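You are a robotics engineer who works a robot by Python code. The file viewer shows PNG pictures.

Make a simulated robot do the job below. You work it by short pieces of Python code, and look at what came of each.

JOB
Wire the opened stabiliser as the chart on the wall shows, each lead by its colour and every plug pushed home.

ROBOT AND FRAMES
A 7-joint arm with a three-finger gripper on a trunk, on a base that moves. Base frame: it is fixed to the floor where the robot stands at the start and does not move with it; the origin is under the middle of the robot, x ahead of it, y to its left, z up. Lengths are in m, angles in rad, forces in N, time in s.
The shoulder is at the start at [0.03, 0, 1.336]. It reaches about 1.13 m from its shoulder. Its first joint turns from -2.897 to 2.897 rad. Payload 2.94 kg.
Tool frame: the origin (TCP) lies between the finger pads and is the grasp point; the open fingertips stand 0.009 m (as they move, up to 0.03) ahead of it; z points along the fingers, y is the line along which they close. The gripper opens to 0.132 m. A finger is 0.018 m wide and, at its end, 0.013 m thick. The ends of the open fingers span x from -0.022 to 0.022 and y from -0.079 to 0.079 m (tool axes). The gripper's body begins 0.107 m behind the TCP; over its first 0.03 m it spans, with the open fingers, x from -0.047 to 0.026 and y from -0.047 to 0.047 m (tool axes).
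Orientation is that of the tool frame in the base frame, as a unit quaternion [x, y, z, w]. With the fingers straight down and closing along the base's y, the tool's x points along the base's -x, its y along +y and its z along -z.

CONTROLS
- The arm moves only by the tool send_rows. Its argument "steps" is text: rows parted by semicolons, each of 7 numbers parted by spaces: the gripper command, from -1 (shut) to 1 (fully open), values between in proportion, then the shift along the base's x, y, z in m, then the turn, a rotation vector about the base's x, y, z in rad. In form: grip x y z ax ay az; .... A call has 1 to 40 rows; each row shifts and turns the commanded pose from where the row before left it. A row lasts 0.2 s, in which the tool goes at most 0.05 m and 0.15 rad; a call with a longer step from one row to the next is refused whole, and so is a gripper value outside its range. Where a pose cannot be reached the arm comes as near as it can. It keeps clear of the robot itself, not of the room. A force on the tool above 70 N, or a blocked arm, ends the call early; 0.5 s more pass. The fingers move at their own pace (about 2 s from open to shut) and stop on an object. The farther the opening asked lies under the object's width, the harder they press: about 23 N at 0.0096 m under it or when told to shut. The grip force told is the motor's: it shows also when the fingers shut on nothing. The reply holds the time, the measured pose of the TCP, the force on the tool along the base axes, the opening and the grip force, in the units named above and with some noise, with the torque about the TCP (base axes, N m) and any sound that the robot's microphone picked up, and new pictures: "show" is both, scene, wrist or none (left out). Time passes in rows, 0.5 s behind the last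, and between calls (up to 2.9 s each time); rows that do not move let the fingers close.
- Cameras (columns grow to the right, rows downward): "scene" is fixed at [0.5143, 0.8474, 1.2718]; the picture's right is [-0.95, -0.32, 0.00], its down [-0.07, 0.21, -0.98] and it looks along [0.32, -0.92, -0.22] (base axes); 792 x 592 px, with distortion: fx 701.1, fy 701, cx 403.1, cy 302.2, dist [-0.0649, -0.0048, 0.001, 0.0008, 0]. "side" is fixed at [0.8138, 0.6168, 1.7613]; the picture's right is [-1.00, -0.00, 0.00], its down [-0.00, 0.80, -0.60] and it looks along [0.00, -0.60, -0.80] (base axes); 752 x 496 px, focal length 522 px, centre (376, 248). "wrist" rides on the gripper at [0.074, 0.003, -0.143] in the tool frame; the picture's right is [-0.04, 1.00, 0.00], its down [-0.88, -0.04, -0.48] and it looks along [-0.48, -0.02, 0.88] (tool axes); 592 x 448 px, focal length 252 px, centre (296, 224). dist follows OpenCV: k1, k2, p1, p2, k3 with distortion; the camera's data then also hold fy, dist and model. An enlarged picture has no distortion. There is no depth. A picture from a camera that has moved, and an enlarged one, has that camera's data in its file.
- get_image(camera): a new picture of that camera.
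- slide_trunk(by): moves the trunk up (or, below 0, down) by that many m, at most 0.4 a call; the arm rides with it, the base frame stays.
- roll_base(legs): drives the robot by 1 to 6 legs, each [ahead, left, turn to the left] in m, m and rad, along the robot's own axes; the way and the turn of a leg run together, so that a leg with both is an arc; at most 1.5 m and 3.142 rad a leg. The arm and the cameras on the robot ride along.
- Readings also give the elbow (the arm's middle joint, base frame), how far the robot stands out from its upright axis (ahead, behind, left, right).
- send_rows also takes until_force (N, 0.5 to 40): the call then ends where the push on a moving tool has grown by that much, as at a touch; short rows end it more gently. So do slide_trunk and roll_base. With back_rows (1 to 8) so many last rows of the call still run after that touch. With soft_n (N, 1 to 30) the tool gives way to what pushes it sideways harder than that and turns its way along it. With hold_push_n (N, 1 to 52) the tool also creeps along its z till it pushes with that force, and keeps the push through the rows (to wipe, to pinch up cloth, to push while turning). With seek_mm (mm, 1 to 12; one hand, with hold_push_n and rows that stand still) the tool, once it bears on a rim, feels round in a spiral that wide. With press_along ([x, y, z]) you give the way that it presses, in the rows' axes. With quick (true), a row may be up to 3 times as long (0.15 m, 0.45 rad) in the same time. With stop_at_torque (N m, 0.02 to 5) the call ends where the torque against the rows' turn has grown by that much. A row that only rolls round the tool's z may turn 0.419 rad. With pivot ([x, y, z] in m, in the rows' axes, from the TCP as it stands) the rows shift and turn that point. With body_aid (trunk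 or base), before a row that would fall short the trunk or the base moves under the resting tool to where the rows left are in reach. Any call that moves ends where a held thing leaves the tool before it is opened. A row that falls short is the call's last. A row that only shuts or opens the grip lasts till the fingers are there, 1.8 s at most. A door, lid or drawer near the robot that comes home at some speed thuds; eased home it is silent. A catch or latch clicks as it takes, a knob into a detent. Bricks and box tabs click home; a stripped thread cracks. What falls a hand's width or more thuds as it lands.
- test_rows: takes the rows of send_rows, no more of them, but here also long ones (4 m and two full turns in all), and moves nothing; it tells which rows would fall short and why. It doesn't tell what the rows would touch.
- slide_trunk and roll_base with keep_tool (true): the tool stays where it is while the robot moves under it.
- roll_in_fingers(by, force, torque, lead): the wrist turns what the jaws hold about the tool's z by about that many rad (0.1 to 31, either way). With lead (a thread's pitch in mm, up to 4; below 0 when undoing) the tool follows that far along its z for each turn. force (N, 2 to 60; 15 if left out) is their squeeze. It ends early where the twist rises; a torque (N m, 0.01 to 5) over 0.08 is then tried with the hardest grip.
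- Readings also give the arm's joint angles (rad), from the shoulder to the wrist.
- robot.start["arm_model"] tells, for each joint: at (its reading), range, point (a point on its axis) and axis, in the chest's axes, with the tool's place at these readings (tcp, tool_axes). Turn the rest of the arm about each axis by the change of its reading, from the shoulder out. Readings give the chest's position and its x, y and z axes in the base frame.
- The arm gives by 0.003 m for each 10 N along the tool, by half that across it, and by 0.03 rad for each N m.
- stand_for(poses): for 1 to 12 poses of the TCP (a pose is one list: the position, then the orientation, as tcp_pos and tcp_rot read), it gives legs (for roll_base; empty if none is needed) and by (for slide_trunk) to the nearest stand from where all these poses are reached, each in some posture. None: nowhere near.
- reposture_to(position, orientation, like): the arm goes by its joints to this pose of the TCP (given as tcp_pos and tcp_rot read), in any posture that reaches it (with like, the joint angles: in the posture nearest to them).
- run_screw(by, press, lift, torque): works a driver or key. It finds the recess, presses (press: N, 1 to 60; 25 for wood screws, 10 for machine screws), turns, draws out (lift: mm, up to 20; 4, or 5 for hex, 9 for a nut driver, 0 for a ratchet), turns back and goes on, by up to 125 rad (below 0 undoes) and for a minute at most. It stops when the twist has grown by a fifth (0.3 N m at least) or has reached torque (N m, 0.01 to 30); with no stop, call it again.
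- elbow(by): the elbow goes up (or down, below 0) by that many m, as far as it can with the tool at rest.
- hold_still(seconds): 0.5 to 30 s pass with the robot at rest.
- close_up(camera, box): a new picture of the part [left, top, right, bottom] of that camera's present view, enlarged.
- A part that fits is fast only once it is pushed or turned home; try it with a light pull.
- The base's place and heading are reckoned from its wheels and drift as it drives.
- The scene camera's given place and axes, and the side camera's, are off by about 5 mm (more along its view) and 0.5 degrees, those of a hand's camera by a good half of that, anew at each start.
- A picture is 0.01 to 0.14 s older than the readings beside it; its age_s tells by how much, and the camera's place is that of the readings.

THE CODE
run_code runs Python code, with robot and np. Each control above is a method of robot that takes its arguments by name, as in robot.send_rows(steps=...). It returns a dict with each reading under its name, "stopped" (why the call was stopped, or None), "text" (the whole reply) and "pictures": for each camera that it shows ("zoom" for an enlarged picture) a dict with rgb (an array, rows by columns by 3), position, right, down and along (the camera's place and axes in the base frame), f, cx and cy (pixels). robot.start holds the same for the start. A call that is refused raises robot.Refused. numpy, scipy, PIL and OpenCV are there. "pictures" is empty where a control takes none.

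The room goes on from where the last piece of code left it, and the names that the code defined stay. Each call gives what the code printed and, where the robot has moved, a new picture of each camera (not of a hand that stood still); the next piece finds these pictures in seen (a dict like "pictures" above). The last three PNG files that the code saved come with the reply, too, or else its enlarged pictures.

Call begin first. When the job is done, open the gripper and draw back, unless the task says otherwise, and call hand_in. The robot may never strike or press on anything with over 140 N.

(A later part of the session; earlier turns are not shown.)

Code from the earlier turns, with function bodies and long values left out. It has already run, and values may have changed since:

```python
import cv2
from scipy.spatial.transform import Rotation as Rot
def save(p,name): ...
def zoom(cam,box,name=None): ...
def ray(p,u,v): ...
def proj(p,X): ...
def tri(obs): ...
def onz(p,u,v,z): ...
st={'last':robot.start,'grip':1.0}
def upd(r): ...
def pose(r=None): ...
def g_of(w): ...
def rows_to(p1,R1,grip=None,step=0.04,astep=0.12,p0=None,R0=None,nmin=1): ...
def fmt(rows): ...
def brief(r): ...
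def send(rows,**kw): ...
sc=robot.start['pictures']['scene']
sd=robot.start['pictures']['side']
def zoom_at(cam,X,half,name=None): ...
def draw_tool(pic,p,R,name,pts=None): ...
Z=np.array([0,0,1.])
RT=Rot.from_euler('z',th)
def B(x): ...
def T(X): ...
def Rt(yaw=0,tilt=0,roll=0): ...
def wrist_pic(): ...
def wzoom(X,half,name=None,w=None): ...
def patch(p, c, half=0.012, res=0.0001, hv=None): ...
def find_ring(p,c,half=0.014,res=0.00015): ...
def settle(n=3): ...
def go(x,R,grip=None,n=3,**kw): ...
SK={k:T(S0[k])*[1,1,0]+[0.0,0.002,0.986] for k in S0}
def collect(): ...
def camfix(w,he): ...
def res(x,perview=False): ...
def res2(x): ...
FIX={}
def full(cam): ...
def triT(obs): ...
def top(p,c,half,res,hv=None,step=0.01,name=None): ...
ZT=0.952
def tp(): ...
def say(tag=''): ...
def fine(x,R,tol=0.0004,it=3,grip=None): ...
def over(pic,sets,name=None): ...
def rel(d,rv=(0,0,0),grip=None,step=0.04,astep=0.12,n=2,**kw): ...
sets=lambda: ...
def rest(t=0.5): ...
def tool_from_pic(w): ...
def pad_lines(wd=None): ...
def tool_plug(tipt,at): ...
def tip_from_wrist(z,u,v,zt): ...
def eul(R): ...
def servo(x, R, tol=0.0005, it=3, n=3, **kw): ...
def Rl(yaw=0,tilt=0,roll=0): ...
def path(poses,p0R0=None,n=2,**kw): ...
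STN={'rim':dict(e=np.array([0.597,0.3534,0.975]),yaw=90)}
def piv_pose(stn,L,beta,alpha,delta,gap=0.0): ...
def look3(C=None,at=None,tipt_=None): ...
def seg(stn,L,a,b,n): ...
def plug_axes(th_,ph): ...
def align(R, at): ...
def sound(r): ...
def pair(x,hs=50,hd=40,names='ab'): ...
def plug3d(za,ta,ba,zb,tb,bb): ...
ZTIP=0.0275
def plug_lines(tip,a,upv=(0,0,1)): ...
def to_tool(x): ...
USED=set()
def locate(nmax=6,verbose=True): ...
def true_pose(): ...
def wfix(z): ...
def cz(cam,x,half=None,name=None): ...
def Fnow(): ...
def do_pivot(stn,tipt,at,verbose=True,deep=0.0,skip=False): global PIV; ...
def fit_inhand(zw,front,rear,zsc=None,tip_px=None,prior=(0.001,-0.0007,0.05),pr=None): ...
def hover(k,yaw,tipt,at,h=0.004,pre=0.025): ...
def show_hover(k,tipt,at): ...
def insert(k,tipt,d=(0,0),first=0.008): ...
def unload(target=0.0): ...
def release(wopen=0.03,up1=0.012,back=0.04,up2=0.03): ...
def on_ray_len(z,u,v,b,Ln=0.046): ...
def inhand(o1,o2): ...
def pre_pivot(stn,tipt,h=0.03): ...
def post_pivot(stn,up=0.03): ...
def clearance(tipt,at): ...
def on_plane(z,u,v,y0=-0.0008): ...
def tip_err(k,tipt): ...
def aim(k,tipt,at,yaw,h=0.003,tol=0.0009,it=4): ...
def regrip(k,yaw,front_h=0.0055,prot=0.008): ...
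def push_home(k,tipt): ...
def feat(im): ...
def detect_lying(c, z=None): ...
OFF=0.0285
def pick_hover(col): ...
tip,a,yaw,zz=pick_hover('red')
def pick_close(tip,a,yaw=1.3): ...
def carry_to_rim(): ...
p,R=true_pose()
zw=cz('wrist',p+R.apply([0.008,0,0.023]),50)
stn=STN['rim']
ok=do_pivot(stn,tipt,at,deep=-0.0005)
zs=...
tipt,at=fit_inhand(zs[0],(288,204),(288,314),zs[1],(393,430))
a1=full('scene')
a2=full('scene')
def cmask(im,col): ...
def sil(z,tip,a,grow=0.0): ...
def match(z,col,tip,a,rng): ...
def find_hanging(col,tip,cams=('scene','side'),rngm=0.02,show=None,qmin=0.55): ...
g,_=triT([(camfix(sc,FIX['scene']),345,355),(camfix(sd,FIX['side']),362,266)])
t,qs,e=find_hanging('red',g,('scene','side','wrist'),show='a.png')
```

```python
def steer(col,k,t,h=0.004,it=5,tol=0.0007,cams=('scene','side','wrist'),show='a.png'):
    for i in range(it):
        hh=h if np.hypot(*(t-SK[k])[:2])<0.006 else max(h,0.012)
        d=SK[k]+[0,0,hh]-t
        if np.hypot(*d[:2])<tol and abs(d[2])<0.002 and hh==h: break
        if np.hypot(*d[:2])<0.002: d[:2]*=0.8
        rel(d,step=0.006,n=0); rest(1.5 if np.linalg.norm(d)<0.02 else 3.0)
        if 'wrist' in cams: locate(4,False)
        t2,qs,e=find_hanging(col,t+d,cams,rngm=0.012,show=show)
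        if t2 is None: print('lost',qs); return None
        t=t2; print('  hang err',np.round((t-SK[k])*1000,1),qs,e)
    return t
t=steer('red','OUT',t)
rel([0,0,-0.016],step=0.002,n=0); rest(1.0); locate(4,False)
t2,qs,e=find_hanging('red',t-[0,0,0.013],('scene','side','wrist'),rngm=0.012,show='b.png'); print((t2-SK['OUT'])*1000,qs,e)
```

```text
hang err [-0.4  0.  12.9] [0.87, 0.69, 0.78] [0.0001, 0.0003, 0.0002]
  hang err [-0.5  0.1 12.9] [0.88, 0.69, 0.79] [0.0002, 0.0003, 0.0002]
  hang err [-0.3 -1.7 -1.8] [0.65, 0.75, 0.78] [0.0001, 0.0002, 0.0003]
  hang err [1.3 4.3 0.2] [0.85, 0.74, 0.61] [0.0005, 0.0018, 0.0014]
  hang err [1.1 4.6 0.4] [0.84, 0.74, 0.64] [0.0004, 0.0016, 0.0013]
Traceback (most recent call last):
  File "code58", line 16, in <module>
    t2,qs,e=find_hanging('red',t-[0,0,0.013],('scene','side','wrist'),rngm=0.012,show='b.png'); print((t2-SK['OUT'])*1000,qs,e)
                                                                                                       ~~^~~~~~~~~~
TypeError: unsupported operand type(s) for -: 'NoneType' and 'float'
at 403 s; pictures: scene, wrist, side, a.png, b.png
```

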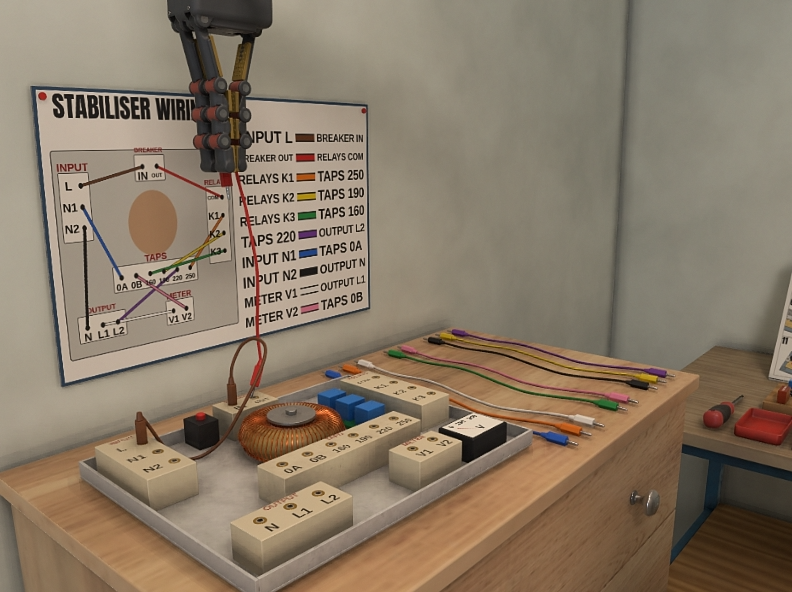

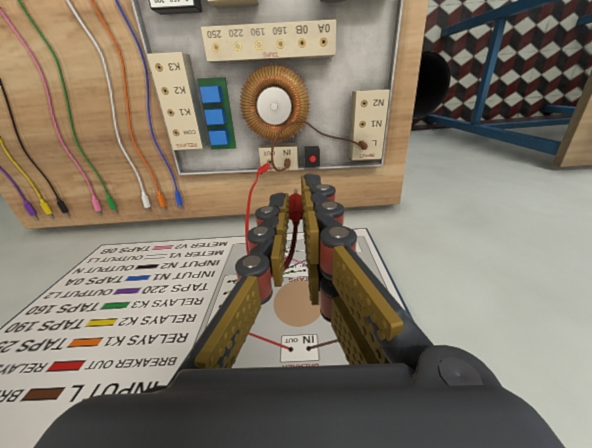

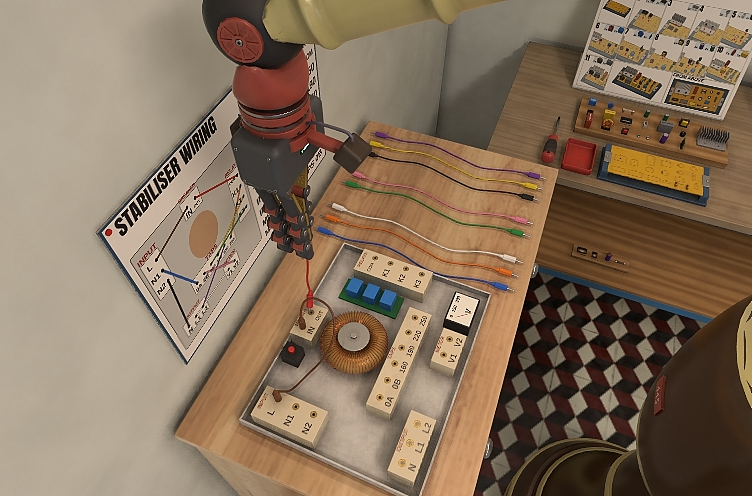

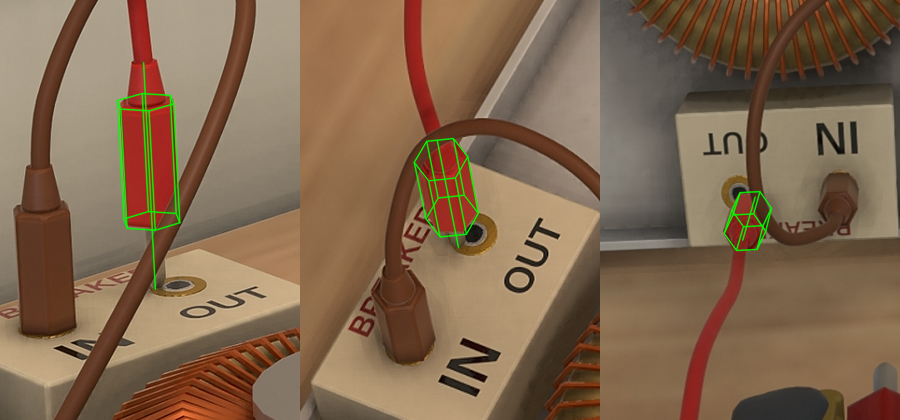

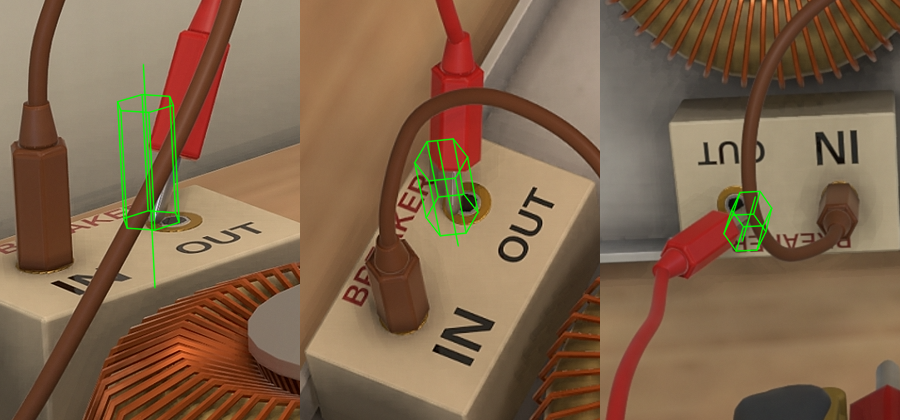

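```python
say(); print(true_pose()[0])
r=rel([0,0,0.012],step=0.006,n=0); say('after rel'); r=rest(1.5); say('after rest'); print(true_pose()[0])
r=rel([0,0,0.012],step=0.006,n=0); say('after rel'); r=rest(1.5); say('after rest'); print(true_pose()[0])
t2,qs,e=find_hanging('red',SK['OUT']+[0,0,0.01],('scene','side','wrist'),rngm=0.012,show='b.png'); print((t2-SK['OUT'])*1000,qs,e)
```

```text
t 403.5 uvz [0.7502 0.5654 1.2791] yaw/tilt/roll -0.4 0.2 0.0 F [ 0.1  0.1 -0.1] w 0.0101 gf 23.1 
[0.7493 0.5655 1.279 ]
after rel t 404.4 uvz [0.7496 0.5662 1.291 ] yaw/tilt/roll -0.4 0.2 0.0 F [-0.4  0.4  0.2] w 0.0101 gf 22.6 
after rest t 406.0 uvz [0.7495 0.5663 1.2906] yaw/tilt/roll -0.4 0.2 0.0 F [ 0.   0.1 -0.3] w 0.0101 gf 22.5 
[0.7503 0.5644 1.2904]
after rel t 406.9 uvz [0.7504 0.5648 1.3037] yaw/tilt/roll -0.4 0.2 0.0 F [-0.1 -0.1  0.4] w 0.0101 gf 22.6 
after rest t 408.5 uvz [0.7505 0.5648 1.3035] yaw/tilt/roll -0.4 0.2 0.0 F [-0.1  0.  -0.3] w 0.0101 gf 22.6 
[0.7503 0.5659 1.3023]
[ 1.8492  2.2152 10.9137] [0.89, 0.69, 0.76] [0.0002, 0.0008, 0.001]
at 409 s; pictures: scene, wrist, side, b.png
```

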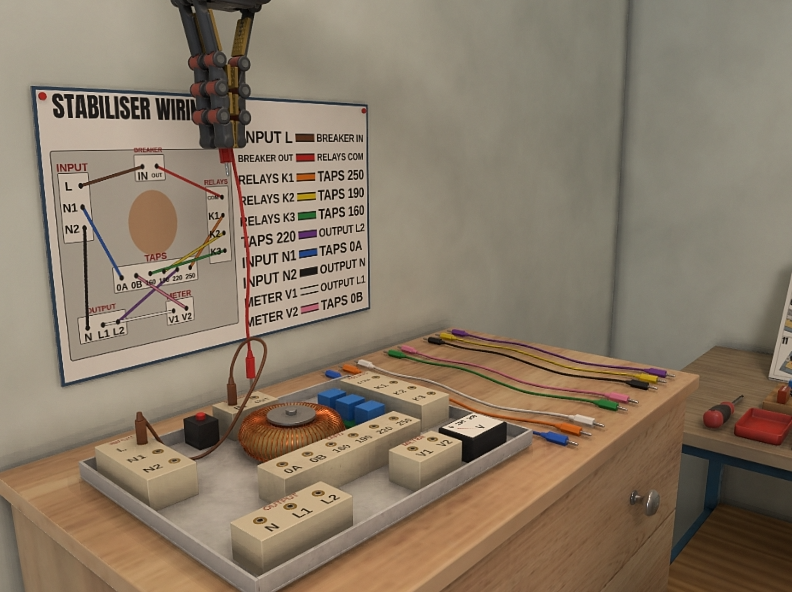

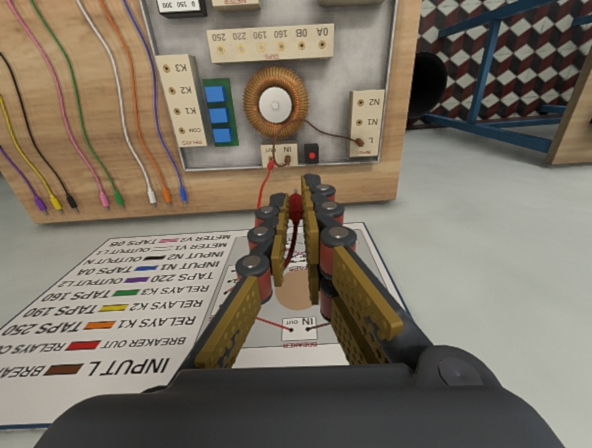

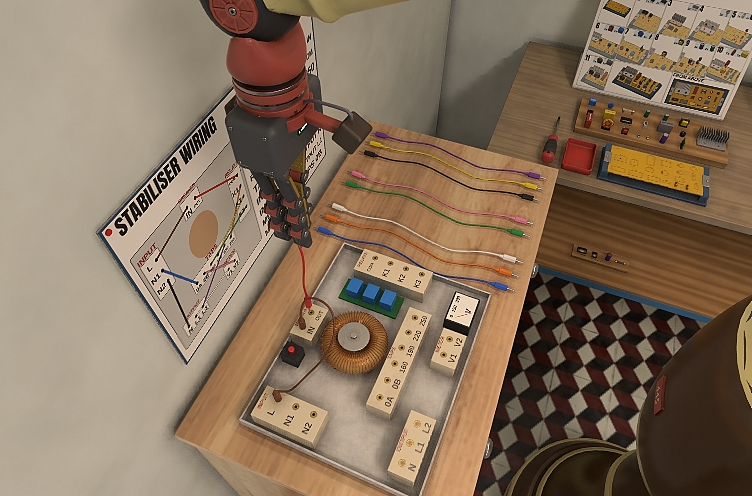

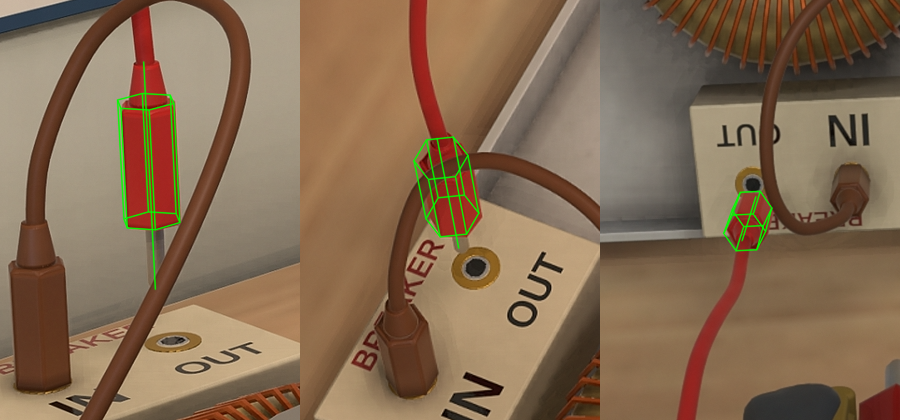

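```python
def find_hanging(col,tip,cams=('scene','side','wrist'),rngm=0.012,show=None,qmin=0.55,k=None):
    a=-Z; obs=[]; zs=[]; qs=[]
    for cam in cams:
        z=cz(cam,tip+[0,0,0.02],{'scene':66,'side':50,'wrist':50}[cam]); d=np.linalg.norm(B(tip)-z['position'])
        uv,q=match(z,col,tip,a,int(rngm*z['f']/d)); zs.append(z); qs.append(round(float(q),2))
        if q>qmin: obs.append((q,(z,*uv)))
    t=None; e=None
    if len(obs)>=2:
        obs.sort(key=lambda o:-o[0]); c,e=triT([o[1] for o in obs])
        if len(obs)==3 and max(e)>0.0004:
            sc_o=[o[1] for o in obs if o[1][0] is zs[0]]; rest_o=[o[1] for o in obs if o[1][0] is not zs[0]]
            c,e=min([triT(sc_o+[o]) for o in rest_o],key=lambda r:r[1][0])
        t=c+a*0.026
    if show:
        ims=[]
        for z in zs:
            tt=tip if t is None else t; im=over(z,[(plug_lines(tt,a),(0,255,255) if col=='green' else (0,255,0))]); u,v=proj(z,B(tt+[0,0,0.016])); H,W=im.shape[:2]
            u=int(np.clip(u,150,W-150)); v=int(np.clip(v,210,H-210)); ims.append(im[v-210:v+210,u-150:u+150])
        save(np.hstack(ims),show)
    return t,qs,e
def steer(col,k,t,h=0.004,it=5,tol=0.0008,cams=('scene','side','wrist'),show='a.png'):
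    for i in range(it):
        hh=h if np.hypot(*(t-SK[k])[:2])<0.006 else max(h,0.012)
        d=SK[k]+[0,0,hh]-t
        if np.hypot(*d[:2])<tol and abs(d[2])<0.0025 and hh==h: return t,True
        if np.hypot(*d[:2])<0.002: d[:2]*=0.8
        rel(d,step=0.005,n=2); rest(1.5 if np.linalg.norm(d)<0.02 else 3.0)
        locate(4,False)
        t2,qs,e=find_hanging(col,t+d,cams,show=show)
        if t2 is None: print('lost',qs); return t+d,False
        t=t2; print('  hang err',np.round((t-SK[k])*1000,1),qs,e,'from hand',np.round((t-st['true'][0])*1000,1))
    return t,np.hypot(*(t-SK[k])[:2])<0.0012 and 0.001<(t-SK[k])[2]<0.007
t,qs,e=find_hanging('red',t2); print((t-SK['OUT'])*1000,qs,e)
t,ok=steer('red','OUT',t); print(ok)
if ok:
    rel([0,0,-0.016],step=0.003,n=2); rest(1.0); locate(4,False)
    t2,qs,e=find_hanging('red',t-[0,0,0.013],show='b.png'); print(None if t2 is None else (t2-SK['OUT'])*1000,qs,e)
```

```text
[ 0.9165  2.3779 11.0885] [0.89, 0.68, 0.77] [0.0001, 0.0001]
  hang err [ 1.1  2.2 10.9] [0.89, 0.69, 0.78] [0.0001, 0.0002, 0.0003] from hand [  38.4  -41.  -290.9]
  hang err [ 0.1 -0.4 -1.4] [0.7, 0.76, 0.77] [0.0003, 0.0003, 0.0002] from hand [  37.3  -41.3 -296.2]
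  hang err [-0.3 -1.3  2.9] [0.72, 0.7, 0.74] [0.0, 0.0] from hand [  38.1  -42.8 -297.5]
  hang err [-0.4 -1.7  2.8] [0.72, 0.7, 0.73] [0.0003, 0.0001, 0.0004] from hand [  37.1  -43.4 -298.9]
  hang err [-0.1 -1.6  2.8] [0.73, 0.7, 0.75] [0.0, 0.0] from hand [  37.   -45.4 -300.2]
False
at 423 s; pictures: scene, wrist, side, a.png
```

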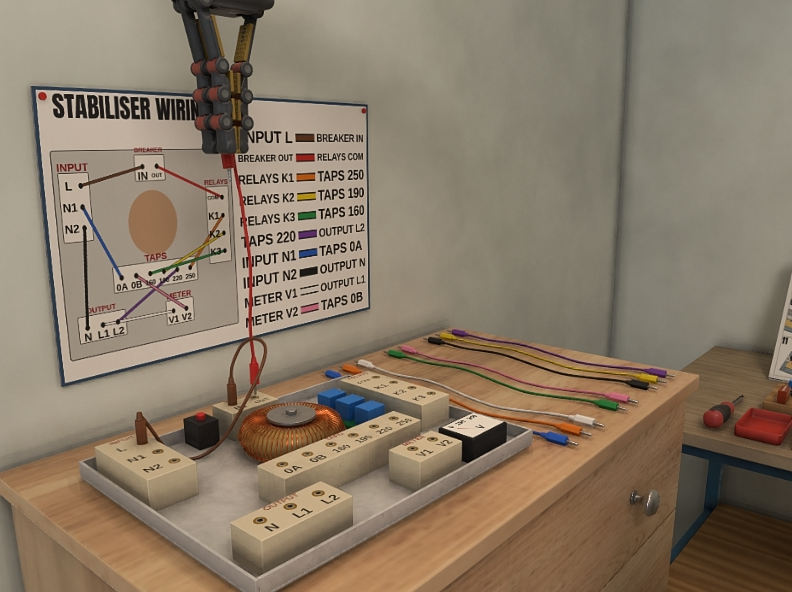

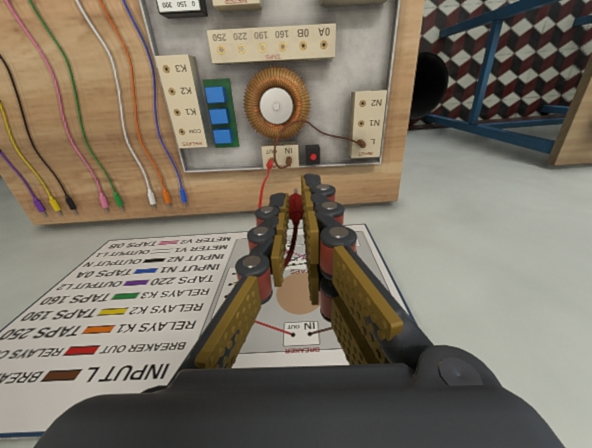

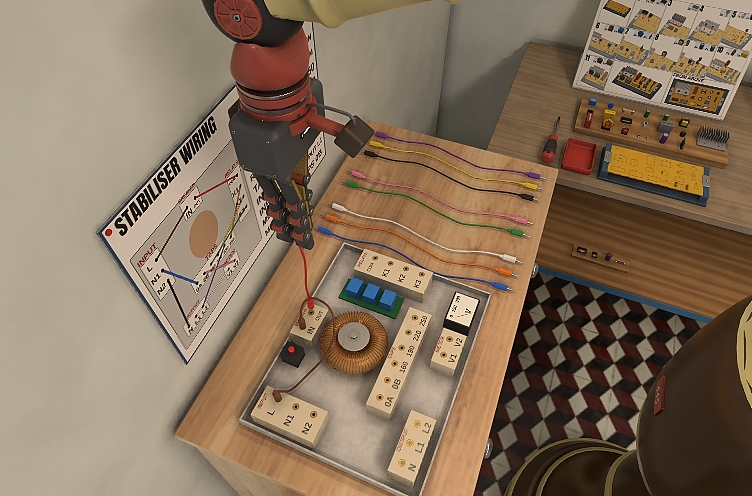

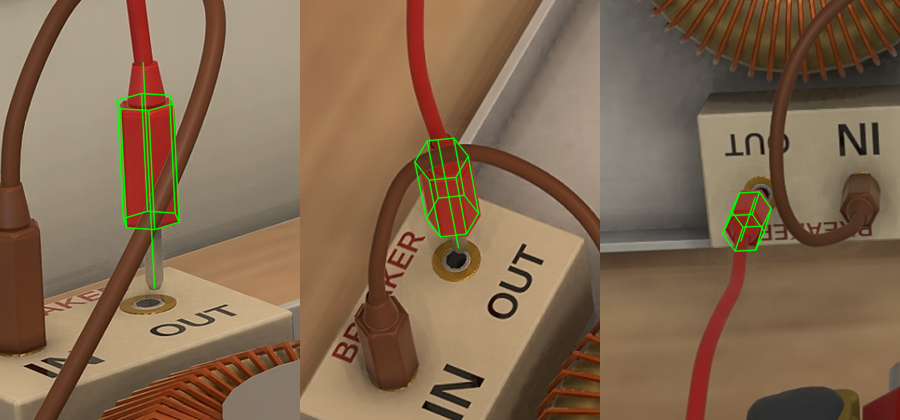

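```python
def bounce(d,up=0.014,stepd=0.003,wait=1.5):
    g=st['grip']; d=np.asarray(d,float); u_=max(up,d[2]+0.002)
    a1=B([d[0],d[1],u_]); n1=max(3,int(np.ceil(np.linalg.norm(a1)/0.005))); dn=d[2]-u_; n2=max(1,int(np.ceil(abs(dn)/stepd)))
    rows=[[g,*(a1/n1),0,0,0]]*n1+[[g,0,0,dn/n2,0,0,0]]*n2
    send(rows[:40]); 
    if len(rows)>40: send(rows[40:])
    rest(wait)
def steer(col,k,off,h=0.008,it=5,tol=0.0009,cams=('scene','side','wrist'),show='a.png'):
    # off: plug tip from the hand when it hangs freely
    for i in range(it):
        d=SK[k]+[0,0,h]-off-st['true'][0]
        if np.linalg.norm(d)>0.03:
            rel([d[0],d[1],max(d[2],0)+0.0],step=0.008,n=0); rel([0,0,min(d[2],0)+0.01],step=0.005,n=0); rest(2.0); d=np.array([0,0,-0.01])
        bounce(d); locate(4,False)
        t,qs,e=find_hanging(col,st['true'][0]+off,cams,show=show)
        if t is None: print('lost',qs); return off,None
        off=t-st['true'][0]; err=t-SK[k]; print('  hang err',np.round(err*1000,1),qs,e,'from hand',np.round(off*1000,1))
        if np.hypot(*err[:2])<tol and err[2]>0.002: break
    return off,err
def drop_in(col,k,err,extra=0.016):
    bounce([-err[0]*0.7,-err[1]*0.7,-err[2]-extra],up=0.010,stepd=0.0025,wait=1.0); locate(4,False)
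    t2,qs,e=find_hanging(col,SK[k]-[0,0,0.007],show='b.png'); print('dropped',None if t2 is None else np.round((t2-SK[k])*1000,1),qs,e)
    return t2
off,err=steer('red','OUT',np.array([0.0373,-0.0413,-0.2962]))
if err is not None and np.hypot(*err[:2])<0.0013: drop_in('red','OUT',err)
```

```text
hang err [-0.4 -1.6  6.1] [0.76, 0.68, 0.72] [0.0001, 0.0002, 0.0003] from hand [  37.6  -42.1 -298.2]
  hang err [-0.2 -0.4  7.9] [0.82, 0.67, 0.73] [0.0001, 0.0001, 0.0002] from hand [  37.4  -43.  -298. ]
dropped [  2.6  -8.1 -17.2] [0.49, 0.68, 0.65] [0.0005, 0.0005]
at 435 s; pictures: scene, wrist, side, a.png, b.png
```

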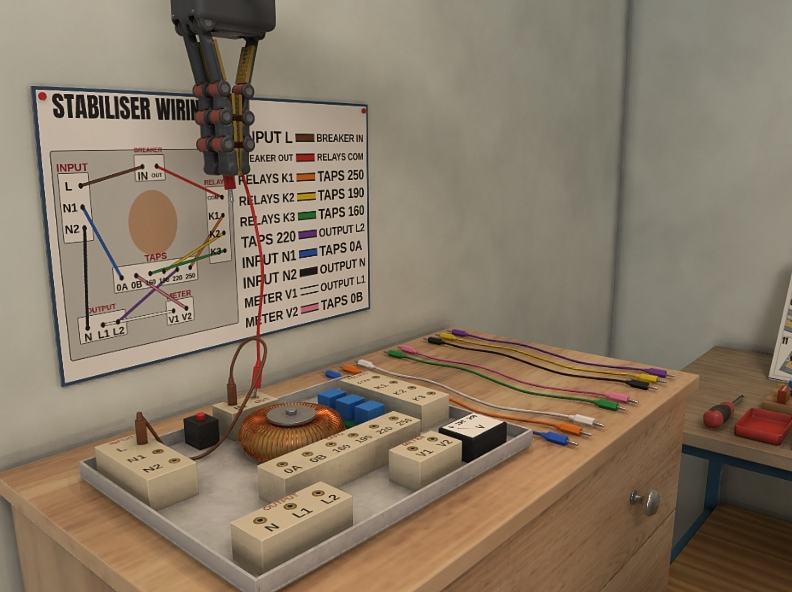

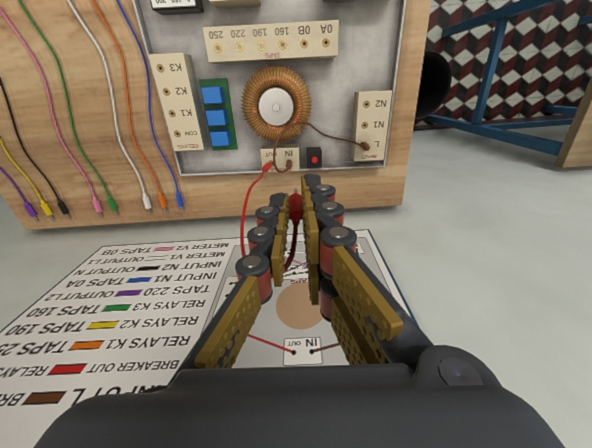

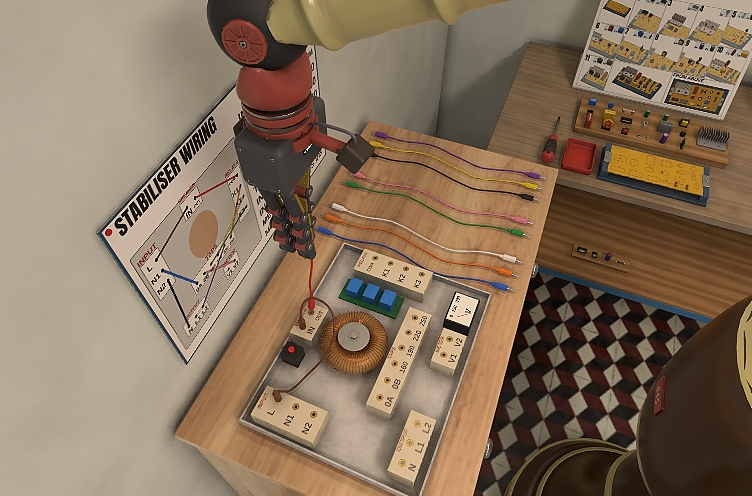

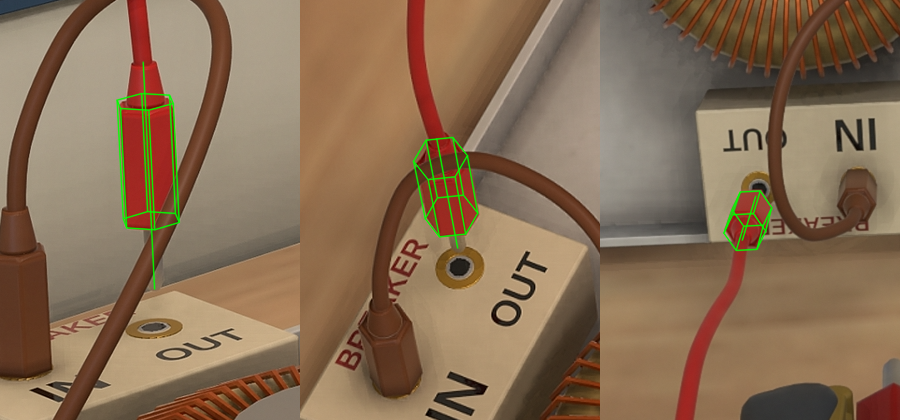

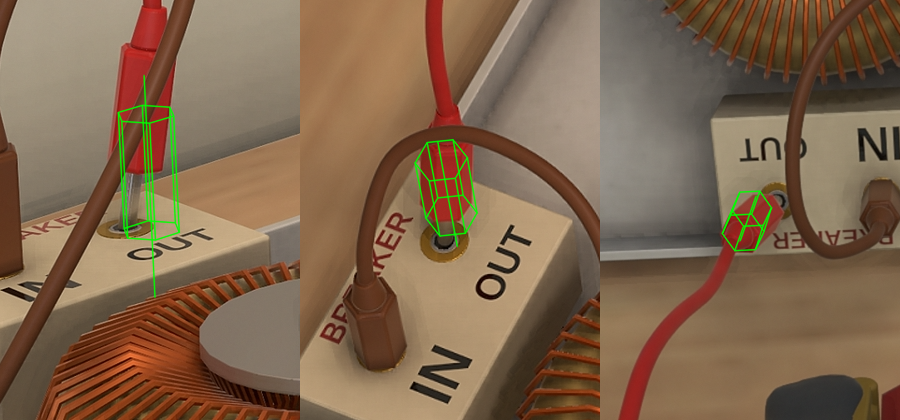

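```python
rel([0,0,0.06],step=0.008,n=0)
go([0.68,0.42,1.35],Rt(-30),step=0.012,astep=0.06,n=0)
go([0.578,0.265,1.30],Rt(-90),step=0.012,astep=0.06,n=0); rest(2.5); st['corr']=(np.zeros(3),Rot.identity()); p,R=true_pose()
t,qs,e=find_hanging('red',p+R.apply([-0.037,-0.043,0.298]),rngm=0.025,show='a.png'); print(t,qs,e,None if t is None else t-p)
```

```text
[0.5406 0.2319 1.0012] [0.93, 0.86, 0.79] [0.0002, 0.0002, 0.0001] [-0.0361 -0.0336 -0.2981]
at 448 s; pictures: scene, wrist, side, a.png
```

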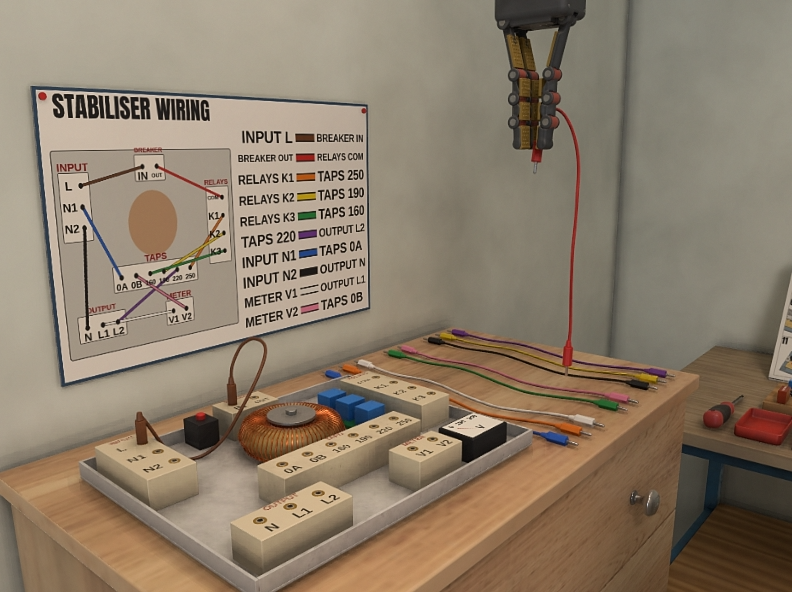

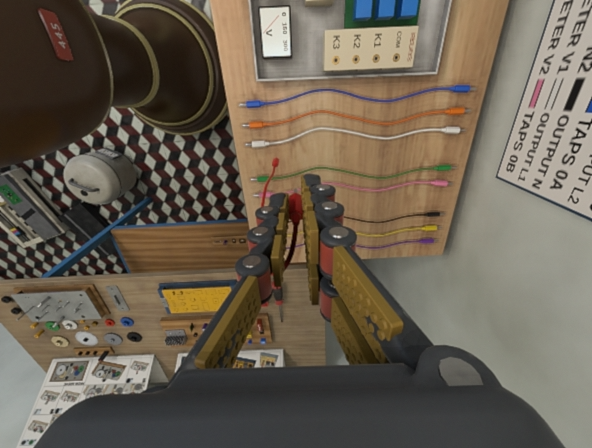

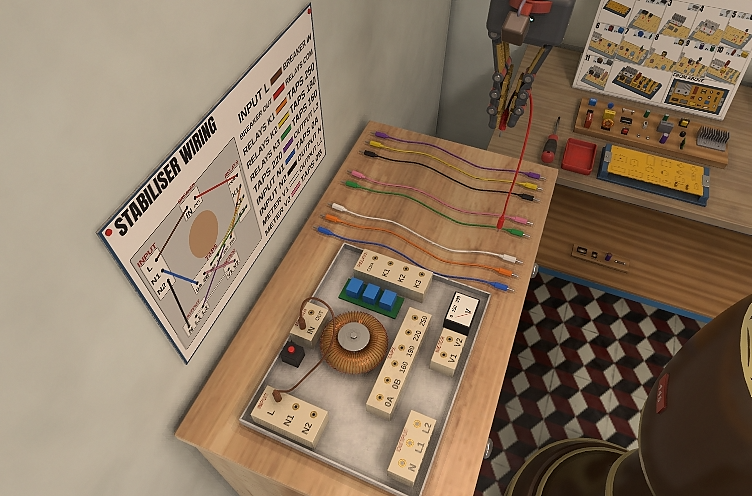

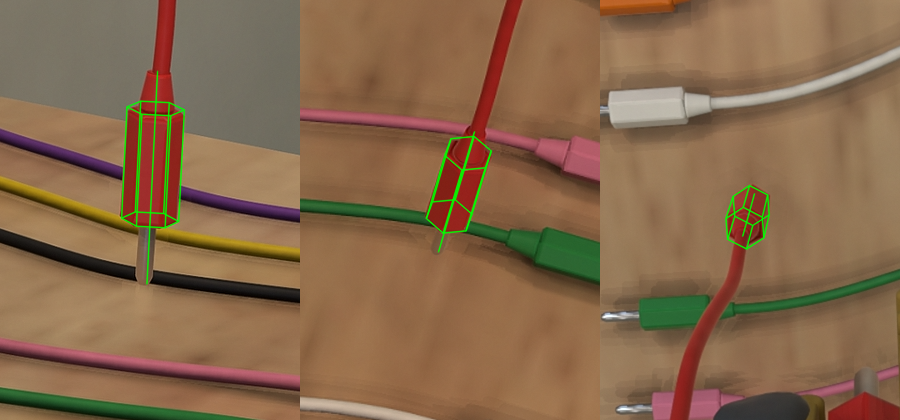

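```python
rel([0,-0.016,-0.05],step=0.008,n=0)
rel([0.085,0.015,-0.05],step=0.008,n=0)
go([0.70,0.32,1.14],Rt(-120),step=0.008,astep=0.06,n=0)
def hover(k,yaw,tipt,at,pre=0.02,h=0.004):
    Ri=align(Rl(yaw),at)
    go(SK[k]+[0,0,pre+0.03]-Ri.apply(tipt),RT*Ri,step=0.012,astep=0.08,n=0)
    go(SK[k]+[0,0,pre]-Ri.apply(tipt),RT*Ri,step=0.008,astep=0.08,n=3)
    locate(); aim(k,tipt,at,yaw,h=h)
hover('COM',-130,tipt,at); zs=show_hover('COM',tipt,at)
```

```text
locate 6 d mm [ 0.3 -1.2  0.9] rot deg [-0.02 -0.17 -0.  ] rms 0.53
tip err mm [-0.6 -0.3  3.7] F [ 0.2 -0.1 -0.4] iters 2
at 464 s; pictures: scene, wrist, side, a.png
```

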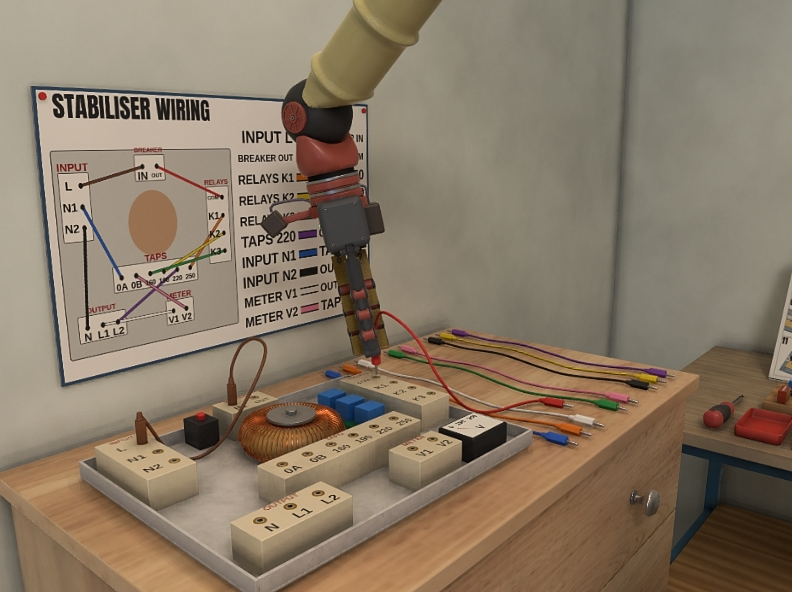

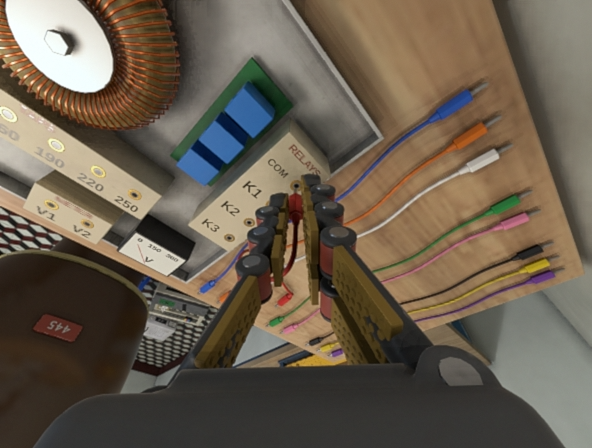

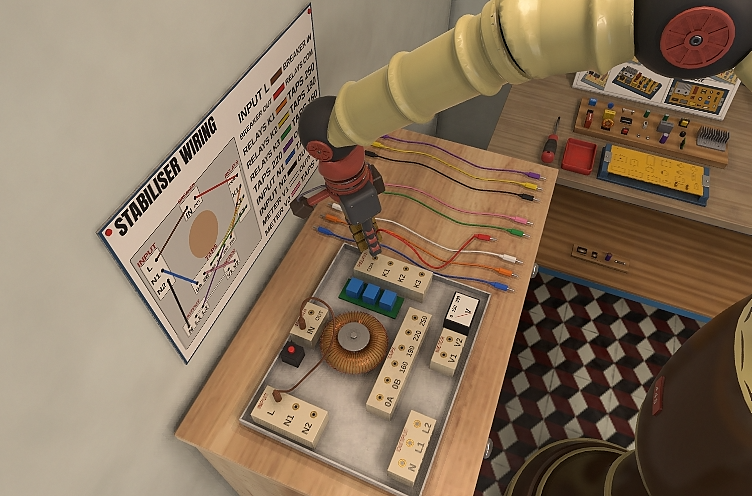

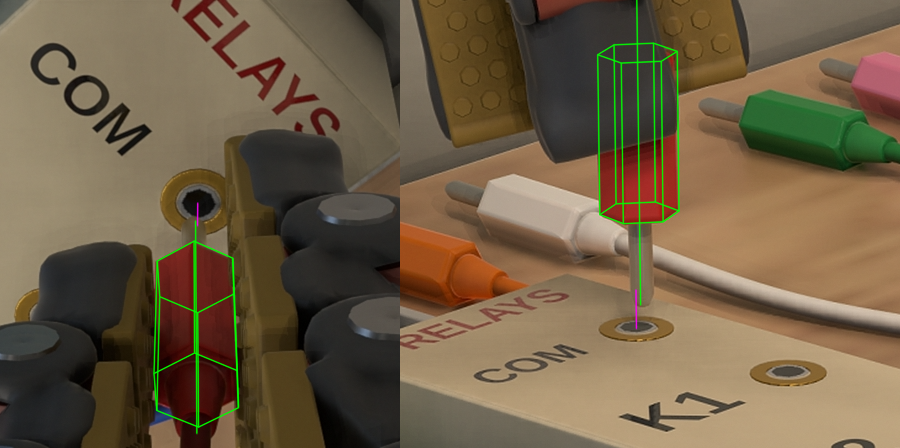

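```python
def insert(k,tipt,d=(0,0)):
    e=tip_err(k,tipt)
    rel([d[0],d[1],-0.001],step=0.002,n=1)
    r=rel([0,0,-(e[2]-0.001)-0.005],step=0.0015,n=2); F=Fnow(); true_pose(); print('entered',np.round(tip_err(k,tipt)*1000,1),np.round(F,1),r['stopped'])
    if F[2]>5: print('ON THE RIM?'); return False
    return push_home(k,tipt)
def finish(k,**kw):
    unload(); release(**kw); USED.add(k)
ok=insert('COM',tipt,(0.0006,0.0007))
if ok: finish('COM')
z2=cz('scene',SK['COM']+[0,0,0.03],70,'a.png')
```

```text
entered [ 0.6  1.7 -2.9] [ 0.8 -1.3  1.9] None
4.0mm [0.3 0.1 2.3] | 6.2mm [ 0.9 -0.6  5.8] | 6.6mm [-1.8 -0.4  9.2] | 6.9mm [-1.6 -0.6 10.3] | 11.3mm [-1.6 -0.5  8. ] SNAP | 11.4mm [-1.2  0.1 10.7] | 11.4mm [-1.9  0.1 15.3]
tip now [  0.    0.7 -12.7] ['heard: snap'] None
unloaded F [ 3.2 -1.  -0.3] [0.7381 0.3811 1.0324]
released t 483.2 uvz [0.7638 0.4138 1.0738] yaw/tilt/roll -129.9 11.7 -0.5 F [ 0.1 -0.   0.1] w 0.0302 gf 0.1
at 483 s; pictures: scene, wrist, side, a.png
```

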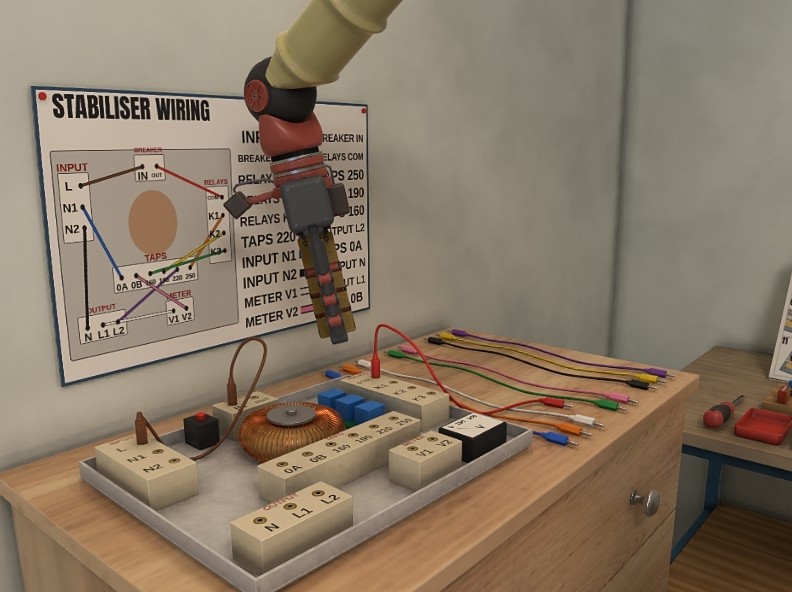

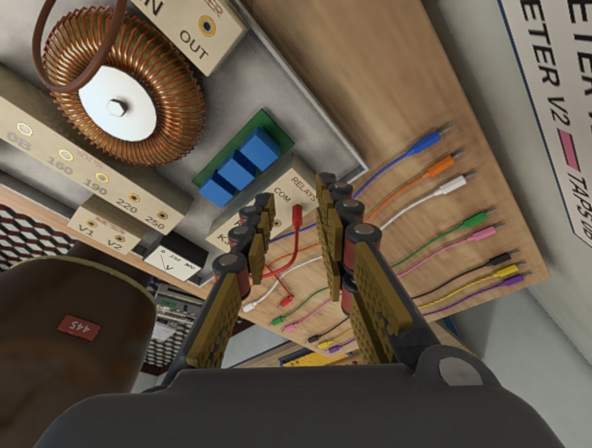

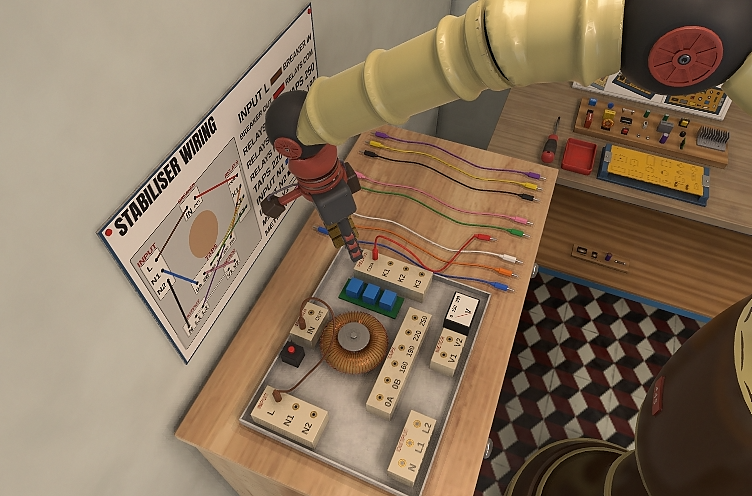

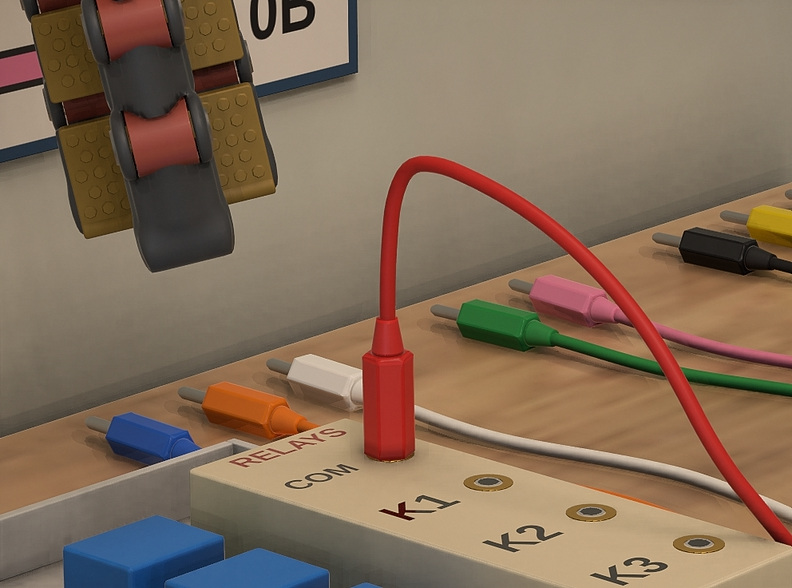

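```python
def detect_any(col,c,cam='wrist',angs=np.arange(0,360,3.),half=0.04,zhalf=None):
    zz=cz(cam,c,zhalf or {'wrist':70,'side':50}[cam]); res=0.0003; im=patch(zz,c,half,res); m=cmask(im,col); n=(im.shape[0]-1)//2; best=None
    def kern(yaw):
        a=-np.array([np.cos(np.radians(yaw)),np.sin(np.radians(yaw))]); b=np.array([-a[1],a[0]])
        px=lambda s_,w_:np.round((np.array([90,90])-(a*s_+b*w_)[::-1]/res)*8).astype(np.int32)
        k=np.zeros((181,181),np.float32)
        poly=lambda P,v:cv2.fillConvexPoly(k,np.array([px(*q) for q in P]),v,8,3)
        poly([(0.018,0.008),(0.018,-0.008),(-0.019,-0.008),(-0.019,0.008)],-1)
        poly([(0.012,0.0055),(0.012,-0.0055),(-0.012,-0.0055),(-0.012,0.0055)],1); poly([(-0.012,0.0036),(-0.012,-0.0036),(-0.020,-0.0025),(-0.020,0.0025)],1)
        return k
    def run(angs):
        best=None
        for yaw in angs:
            k=kern(yaw); s_=cv2.filter2D(m,-1,k,borderType=cv2.BORDER_CONSTANT); y,x=np.unravel_index(s_.argmax(),s_.shape)
            if best is None or s_[y,x]>best[0]: best=(s_[y,x],x,y,yaw,(k>0).sum())
        return best
    best=run(angs); best=run(best[3]+np.arange(-3,3.1,1))
    s_,x,y,yaw,A=best; yaw=(yaw+180)%360-180; cen=np.array([c[0]-(y-n)*res,c[1]-(x-n)*res,c[2]]); a=-np.array([np.cos(np.radians(yaw)),np.sin(np.radians(yaw)),0])
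    return cen+a*0.026,a,yaw,s_/A,zz
c=T(onz(camfix(sd,FIX['side']),484,237,ZT+0.005))
tip,a,yaw,q,zz=detect_any('red',c,'side'); print(tip,yaw,q); c=tip-a*0.026
rel([0,0,0.07],step=0.02,n=0)
go([0.62,0.28,1.15],Rt(-40),step=0.03,n=0,grip=g_of(0.02))
go([c[0],c[1],1.06],Rt(yaw),step=0.025,n=0); go([c[0],c[1],ZT+ZTIP+0.025],Rt(yaw),step=0.015); st['corr']=(np.zeros(3),Rot.identity()); true_pose()
tip,a,yaw,q,zz=detect_any('red',c,'wrist',yaw+np.arange(-12,13,3.)); print(tip,yaw,q)
over(zz,[(plug_lines(tip,a),(0,255,0))],'a.png')
```

```text
[0.538  0.2137 0.957 ] 10.0 0.8200110253583242
[0.5383 0.2134 0.957 ] 10.0 0.9272326350606395
at 492 s; pictures: scene, wrist, side, a.png
```

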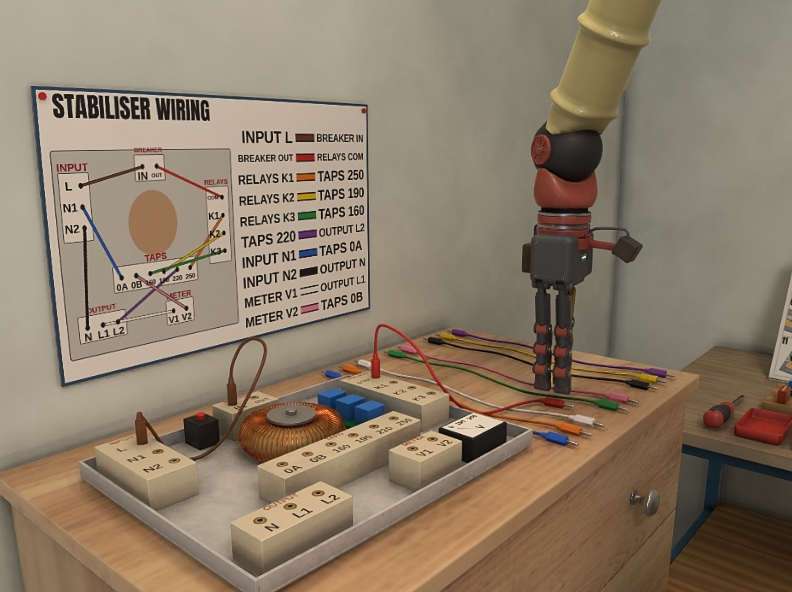

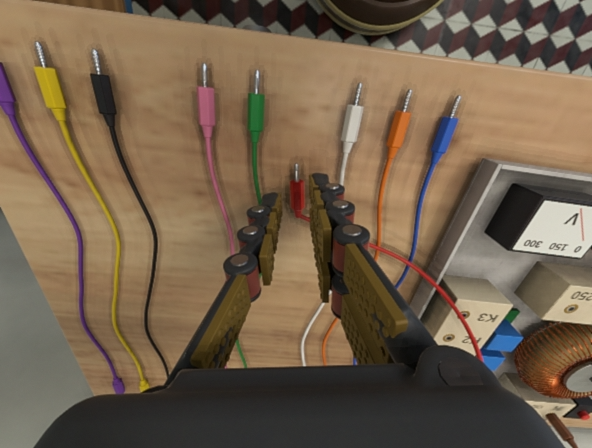

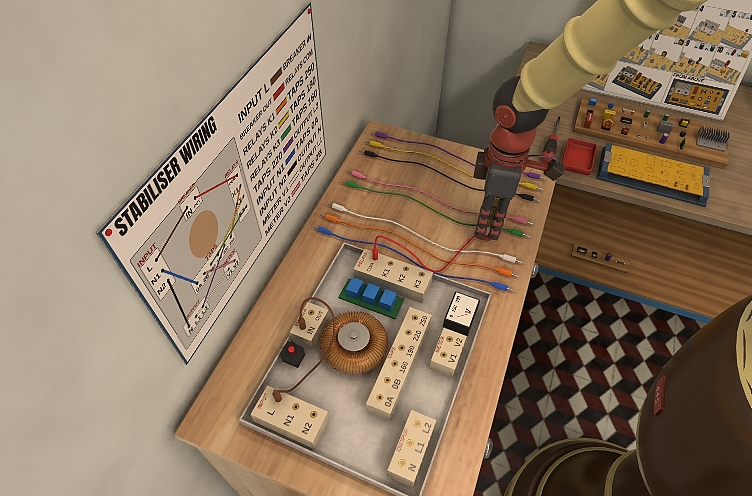

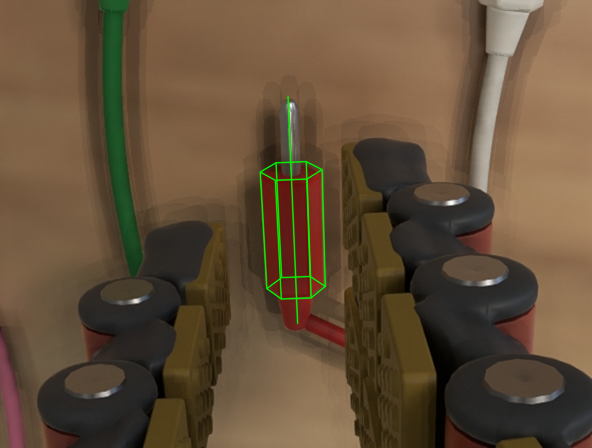

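```python
def pick2(col,tip,a,yaw,ahead=0.0,zs_=None,off=OFF):
    zs_=ZT if zs_ is None else zs_
    cen=tip-a*0.026; R1=Rl(yaw); ex=R1.apply([1,0,0])
    def tgt(cen,h): return cen+a*0.026-R1.apply([off,-0.0007,0])+Z*(zs_+ZTIP-cen[2]+h)
    def det():
        true_pose(); t2,a2,y2,q,zz=detect_any(col,cen,'wrist',yaw+np.arange(-12,13,3.),zhalf=50); return t2-a2*0.026,y2,q,zz
    servo(tgt(cen,0.012)+ex*ahead,R1,step=0.005,it=1); servo(tgt(cen,0.003)+ex*ahead,R1,step=0.004,it=1)
    if ahead: rel(-ex*ahead,step=0.003,n=2)
    cen,y2,q,zz=det(); d=tgt(cen,0.003)-st['true'][0]; d[2]=0
    if np.linalg.norm(d)>0.0008: rel(d,n=2)
    r=rel([0,0,-0.008],step=0.001,n=0,until_force=2.0)
    if not r['stopped']: print('NO TOUCH')
    settle(2); cen,y2,q,zz=det(); tt=to_tool(cen+a*0.026); print('before closing: tip in tool',tt,'yaw',y2,'q %.2f'%q,'F',np.round(Fnow(),1))
    if abs(tt[0]-off)>0.0013 or abs(tt[1]+0.0007)>0.002:
        rel(R1.apply([tt[0]-off,tt[1]+0.0007,0]),n=3); cen,y2,q,zz=det(); tt=to_tool(cen+a*0.026); print('corrected',tt,np.round(Fnow(),1))
    send([[g_of(0.0055),0,0,0,0,0,0]]*5); rel([0,0,0.025],step=0.008,n=2); say('picked')
    return np.array([tt[0],-0.0007,np.clip(tt[2],0.0225,0.026)]),np.array([1.,0,0])
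tipt,at=pick2('red',tip,a,yaw,ahead=0.008,off=0.028)
p,R=true_pose(); zw=cz('wrist',p+R.apply([0.004,0,0.023]),55); over(zw,[(tool_plug(tipt,at),(0,255,0))],'a.png')
```

```text
before closing: tip in tool [ 0.0256 -0.0008  0.0227] yaw 7.0 q 0.88 F [-0.2 -0.  -0.1]
corrected [ 0.0261 -0.0009  0.0218] [-1.1 -0.3  1.5]
picked t 502.9 uvz [0.5702 0.2199 1.0033] yaw/tilt/roll 10.0 -0.0 0.3 F [ 0.1  0.1 -0.2] w 0.0118 gf 11.3
at 503 s; pictures: scene, wrist, side, a.png
```

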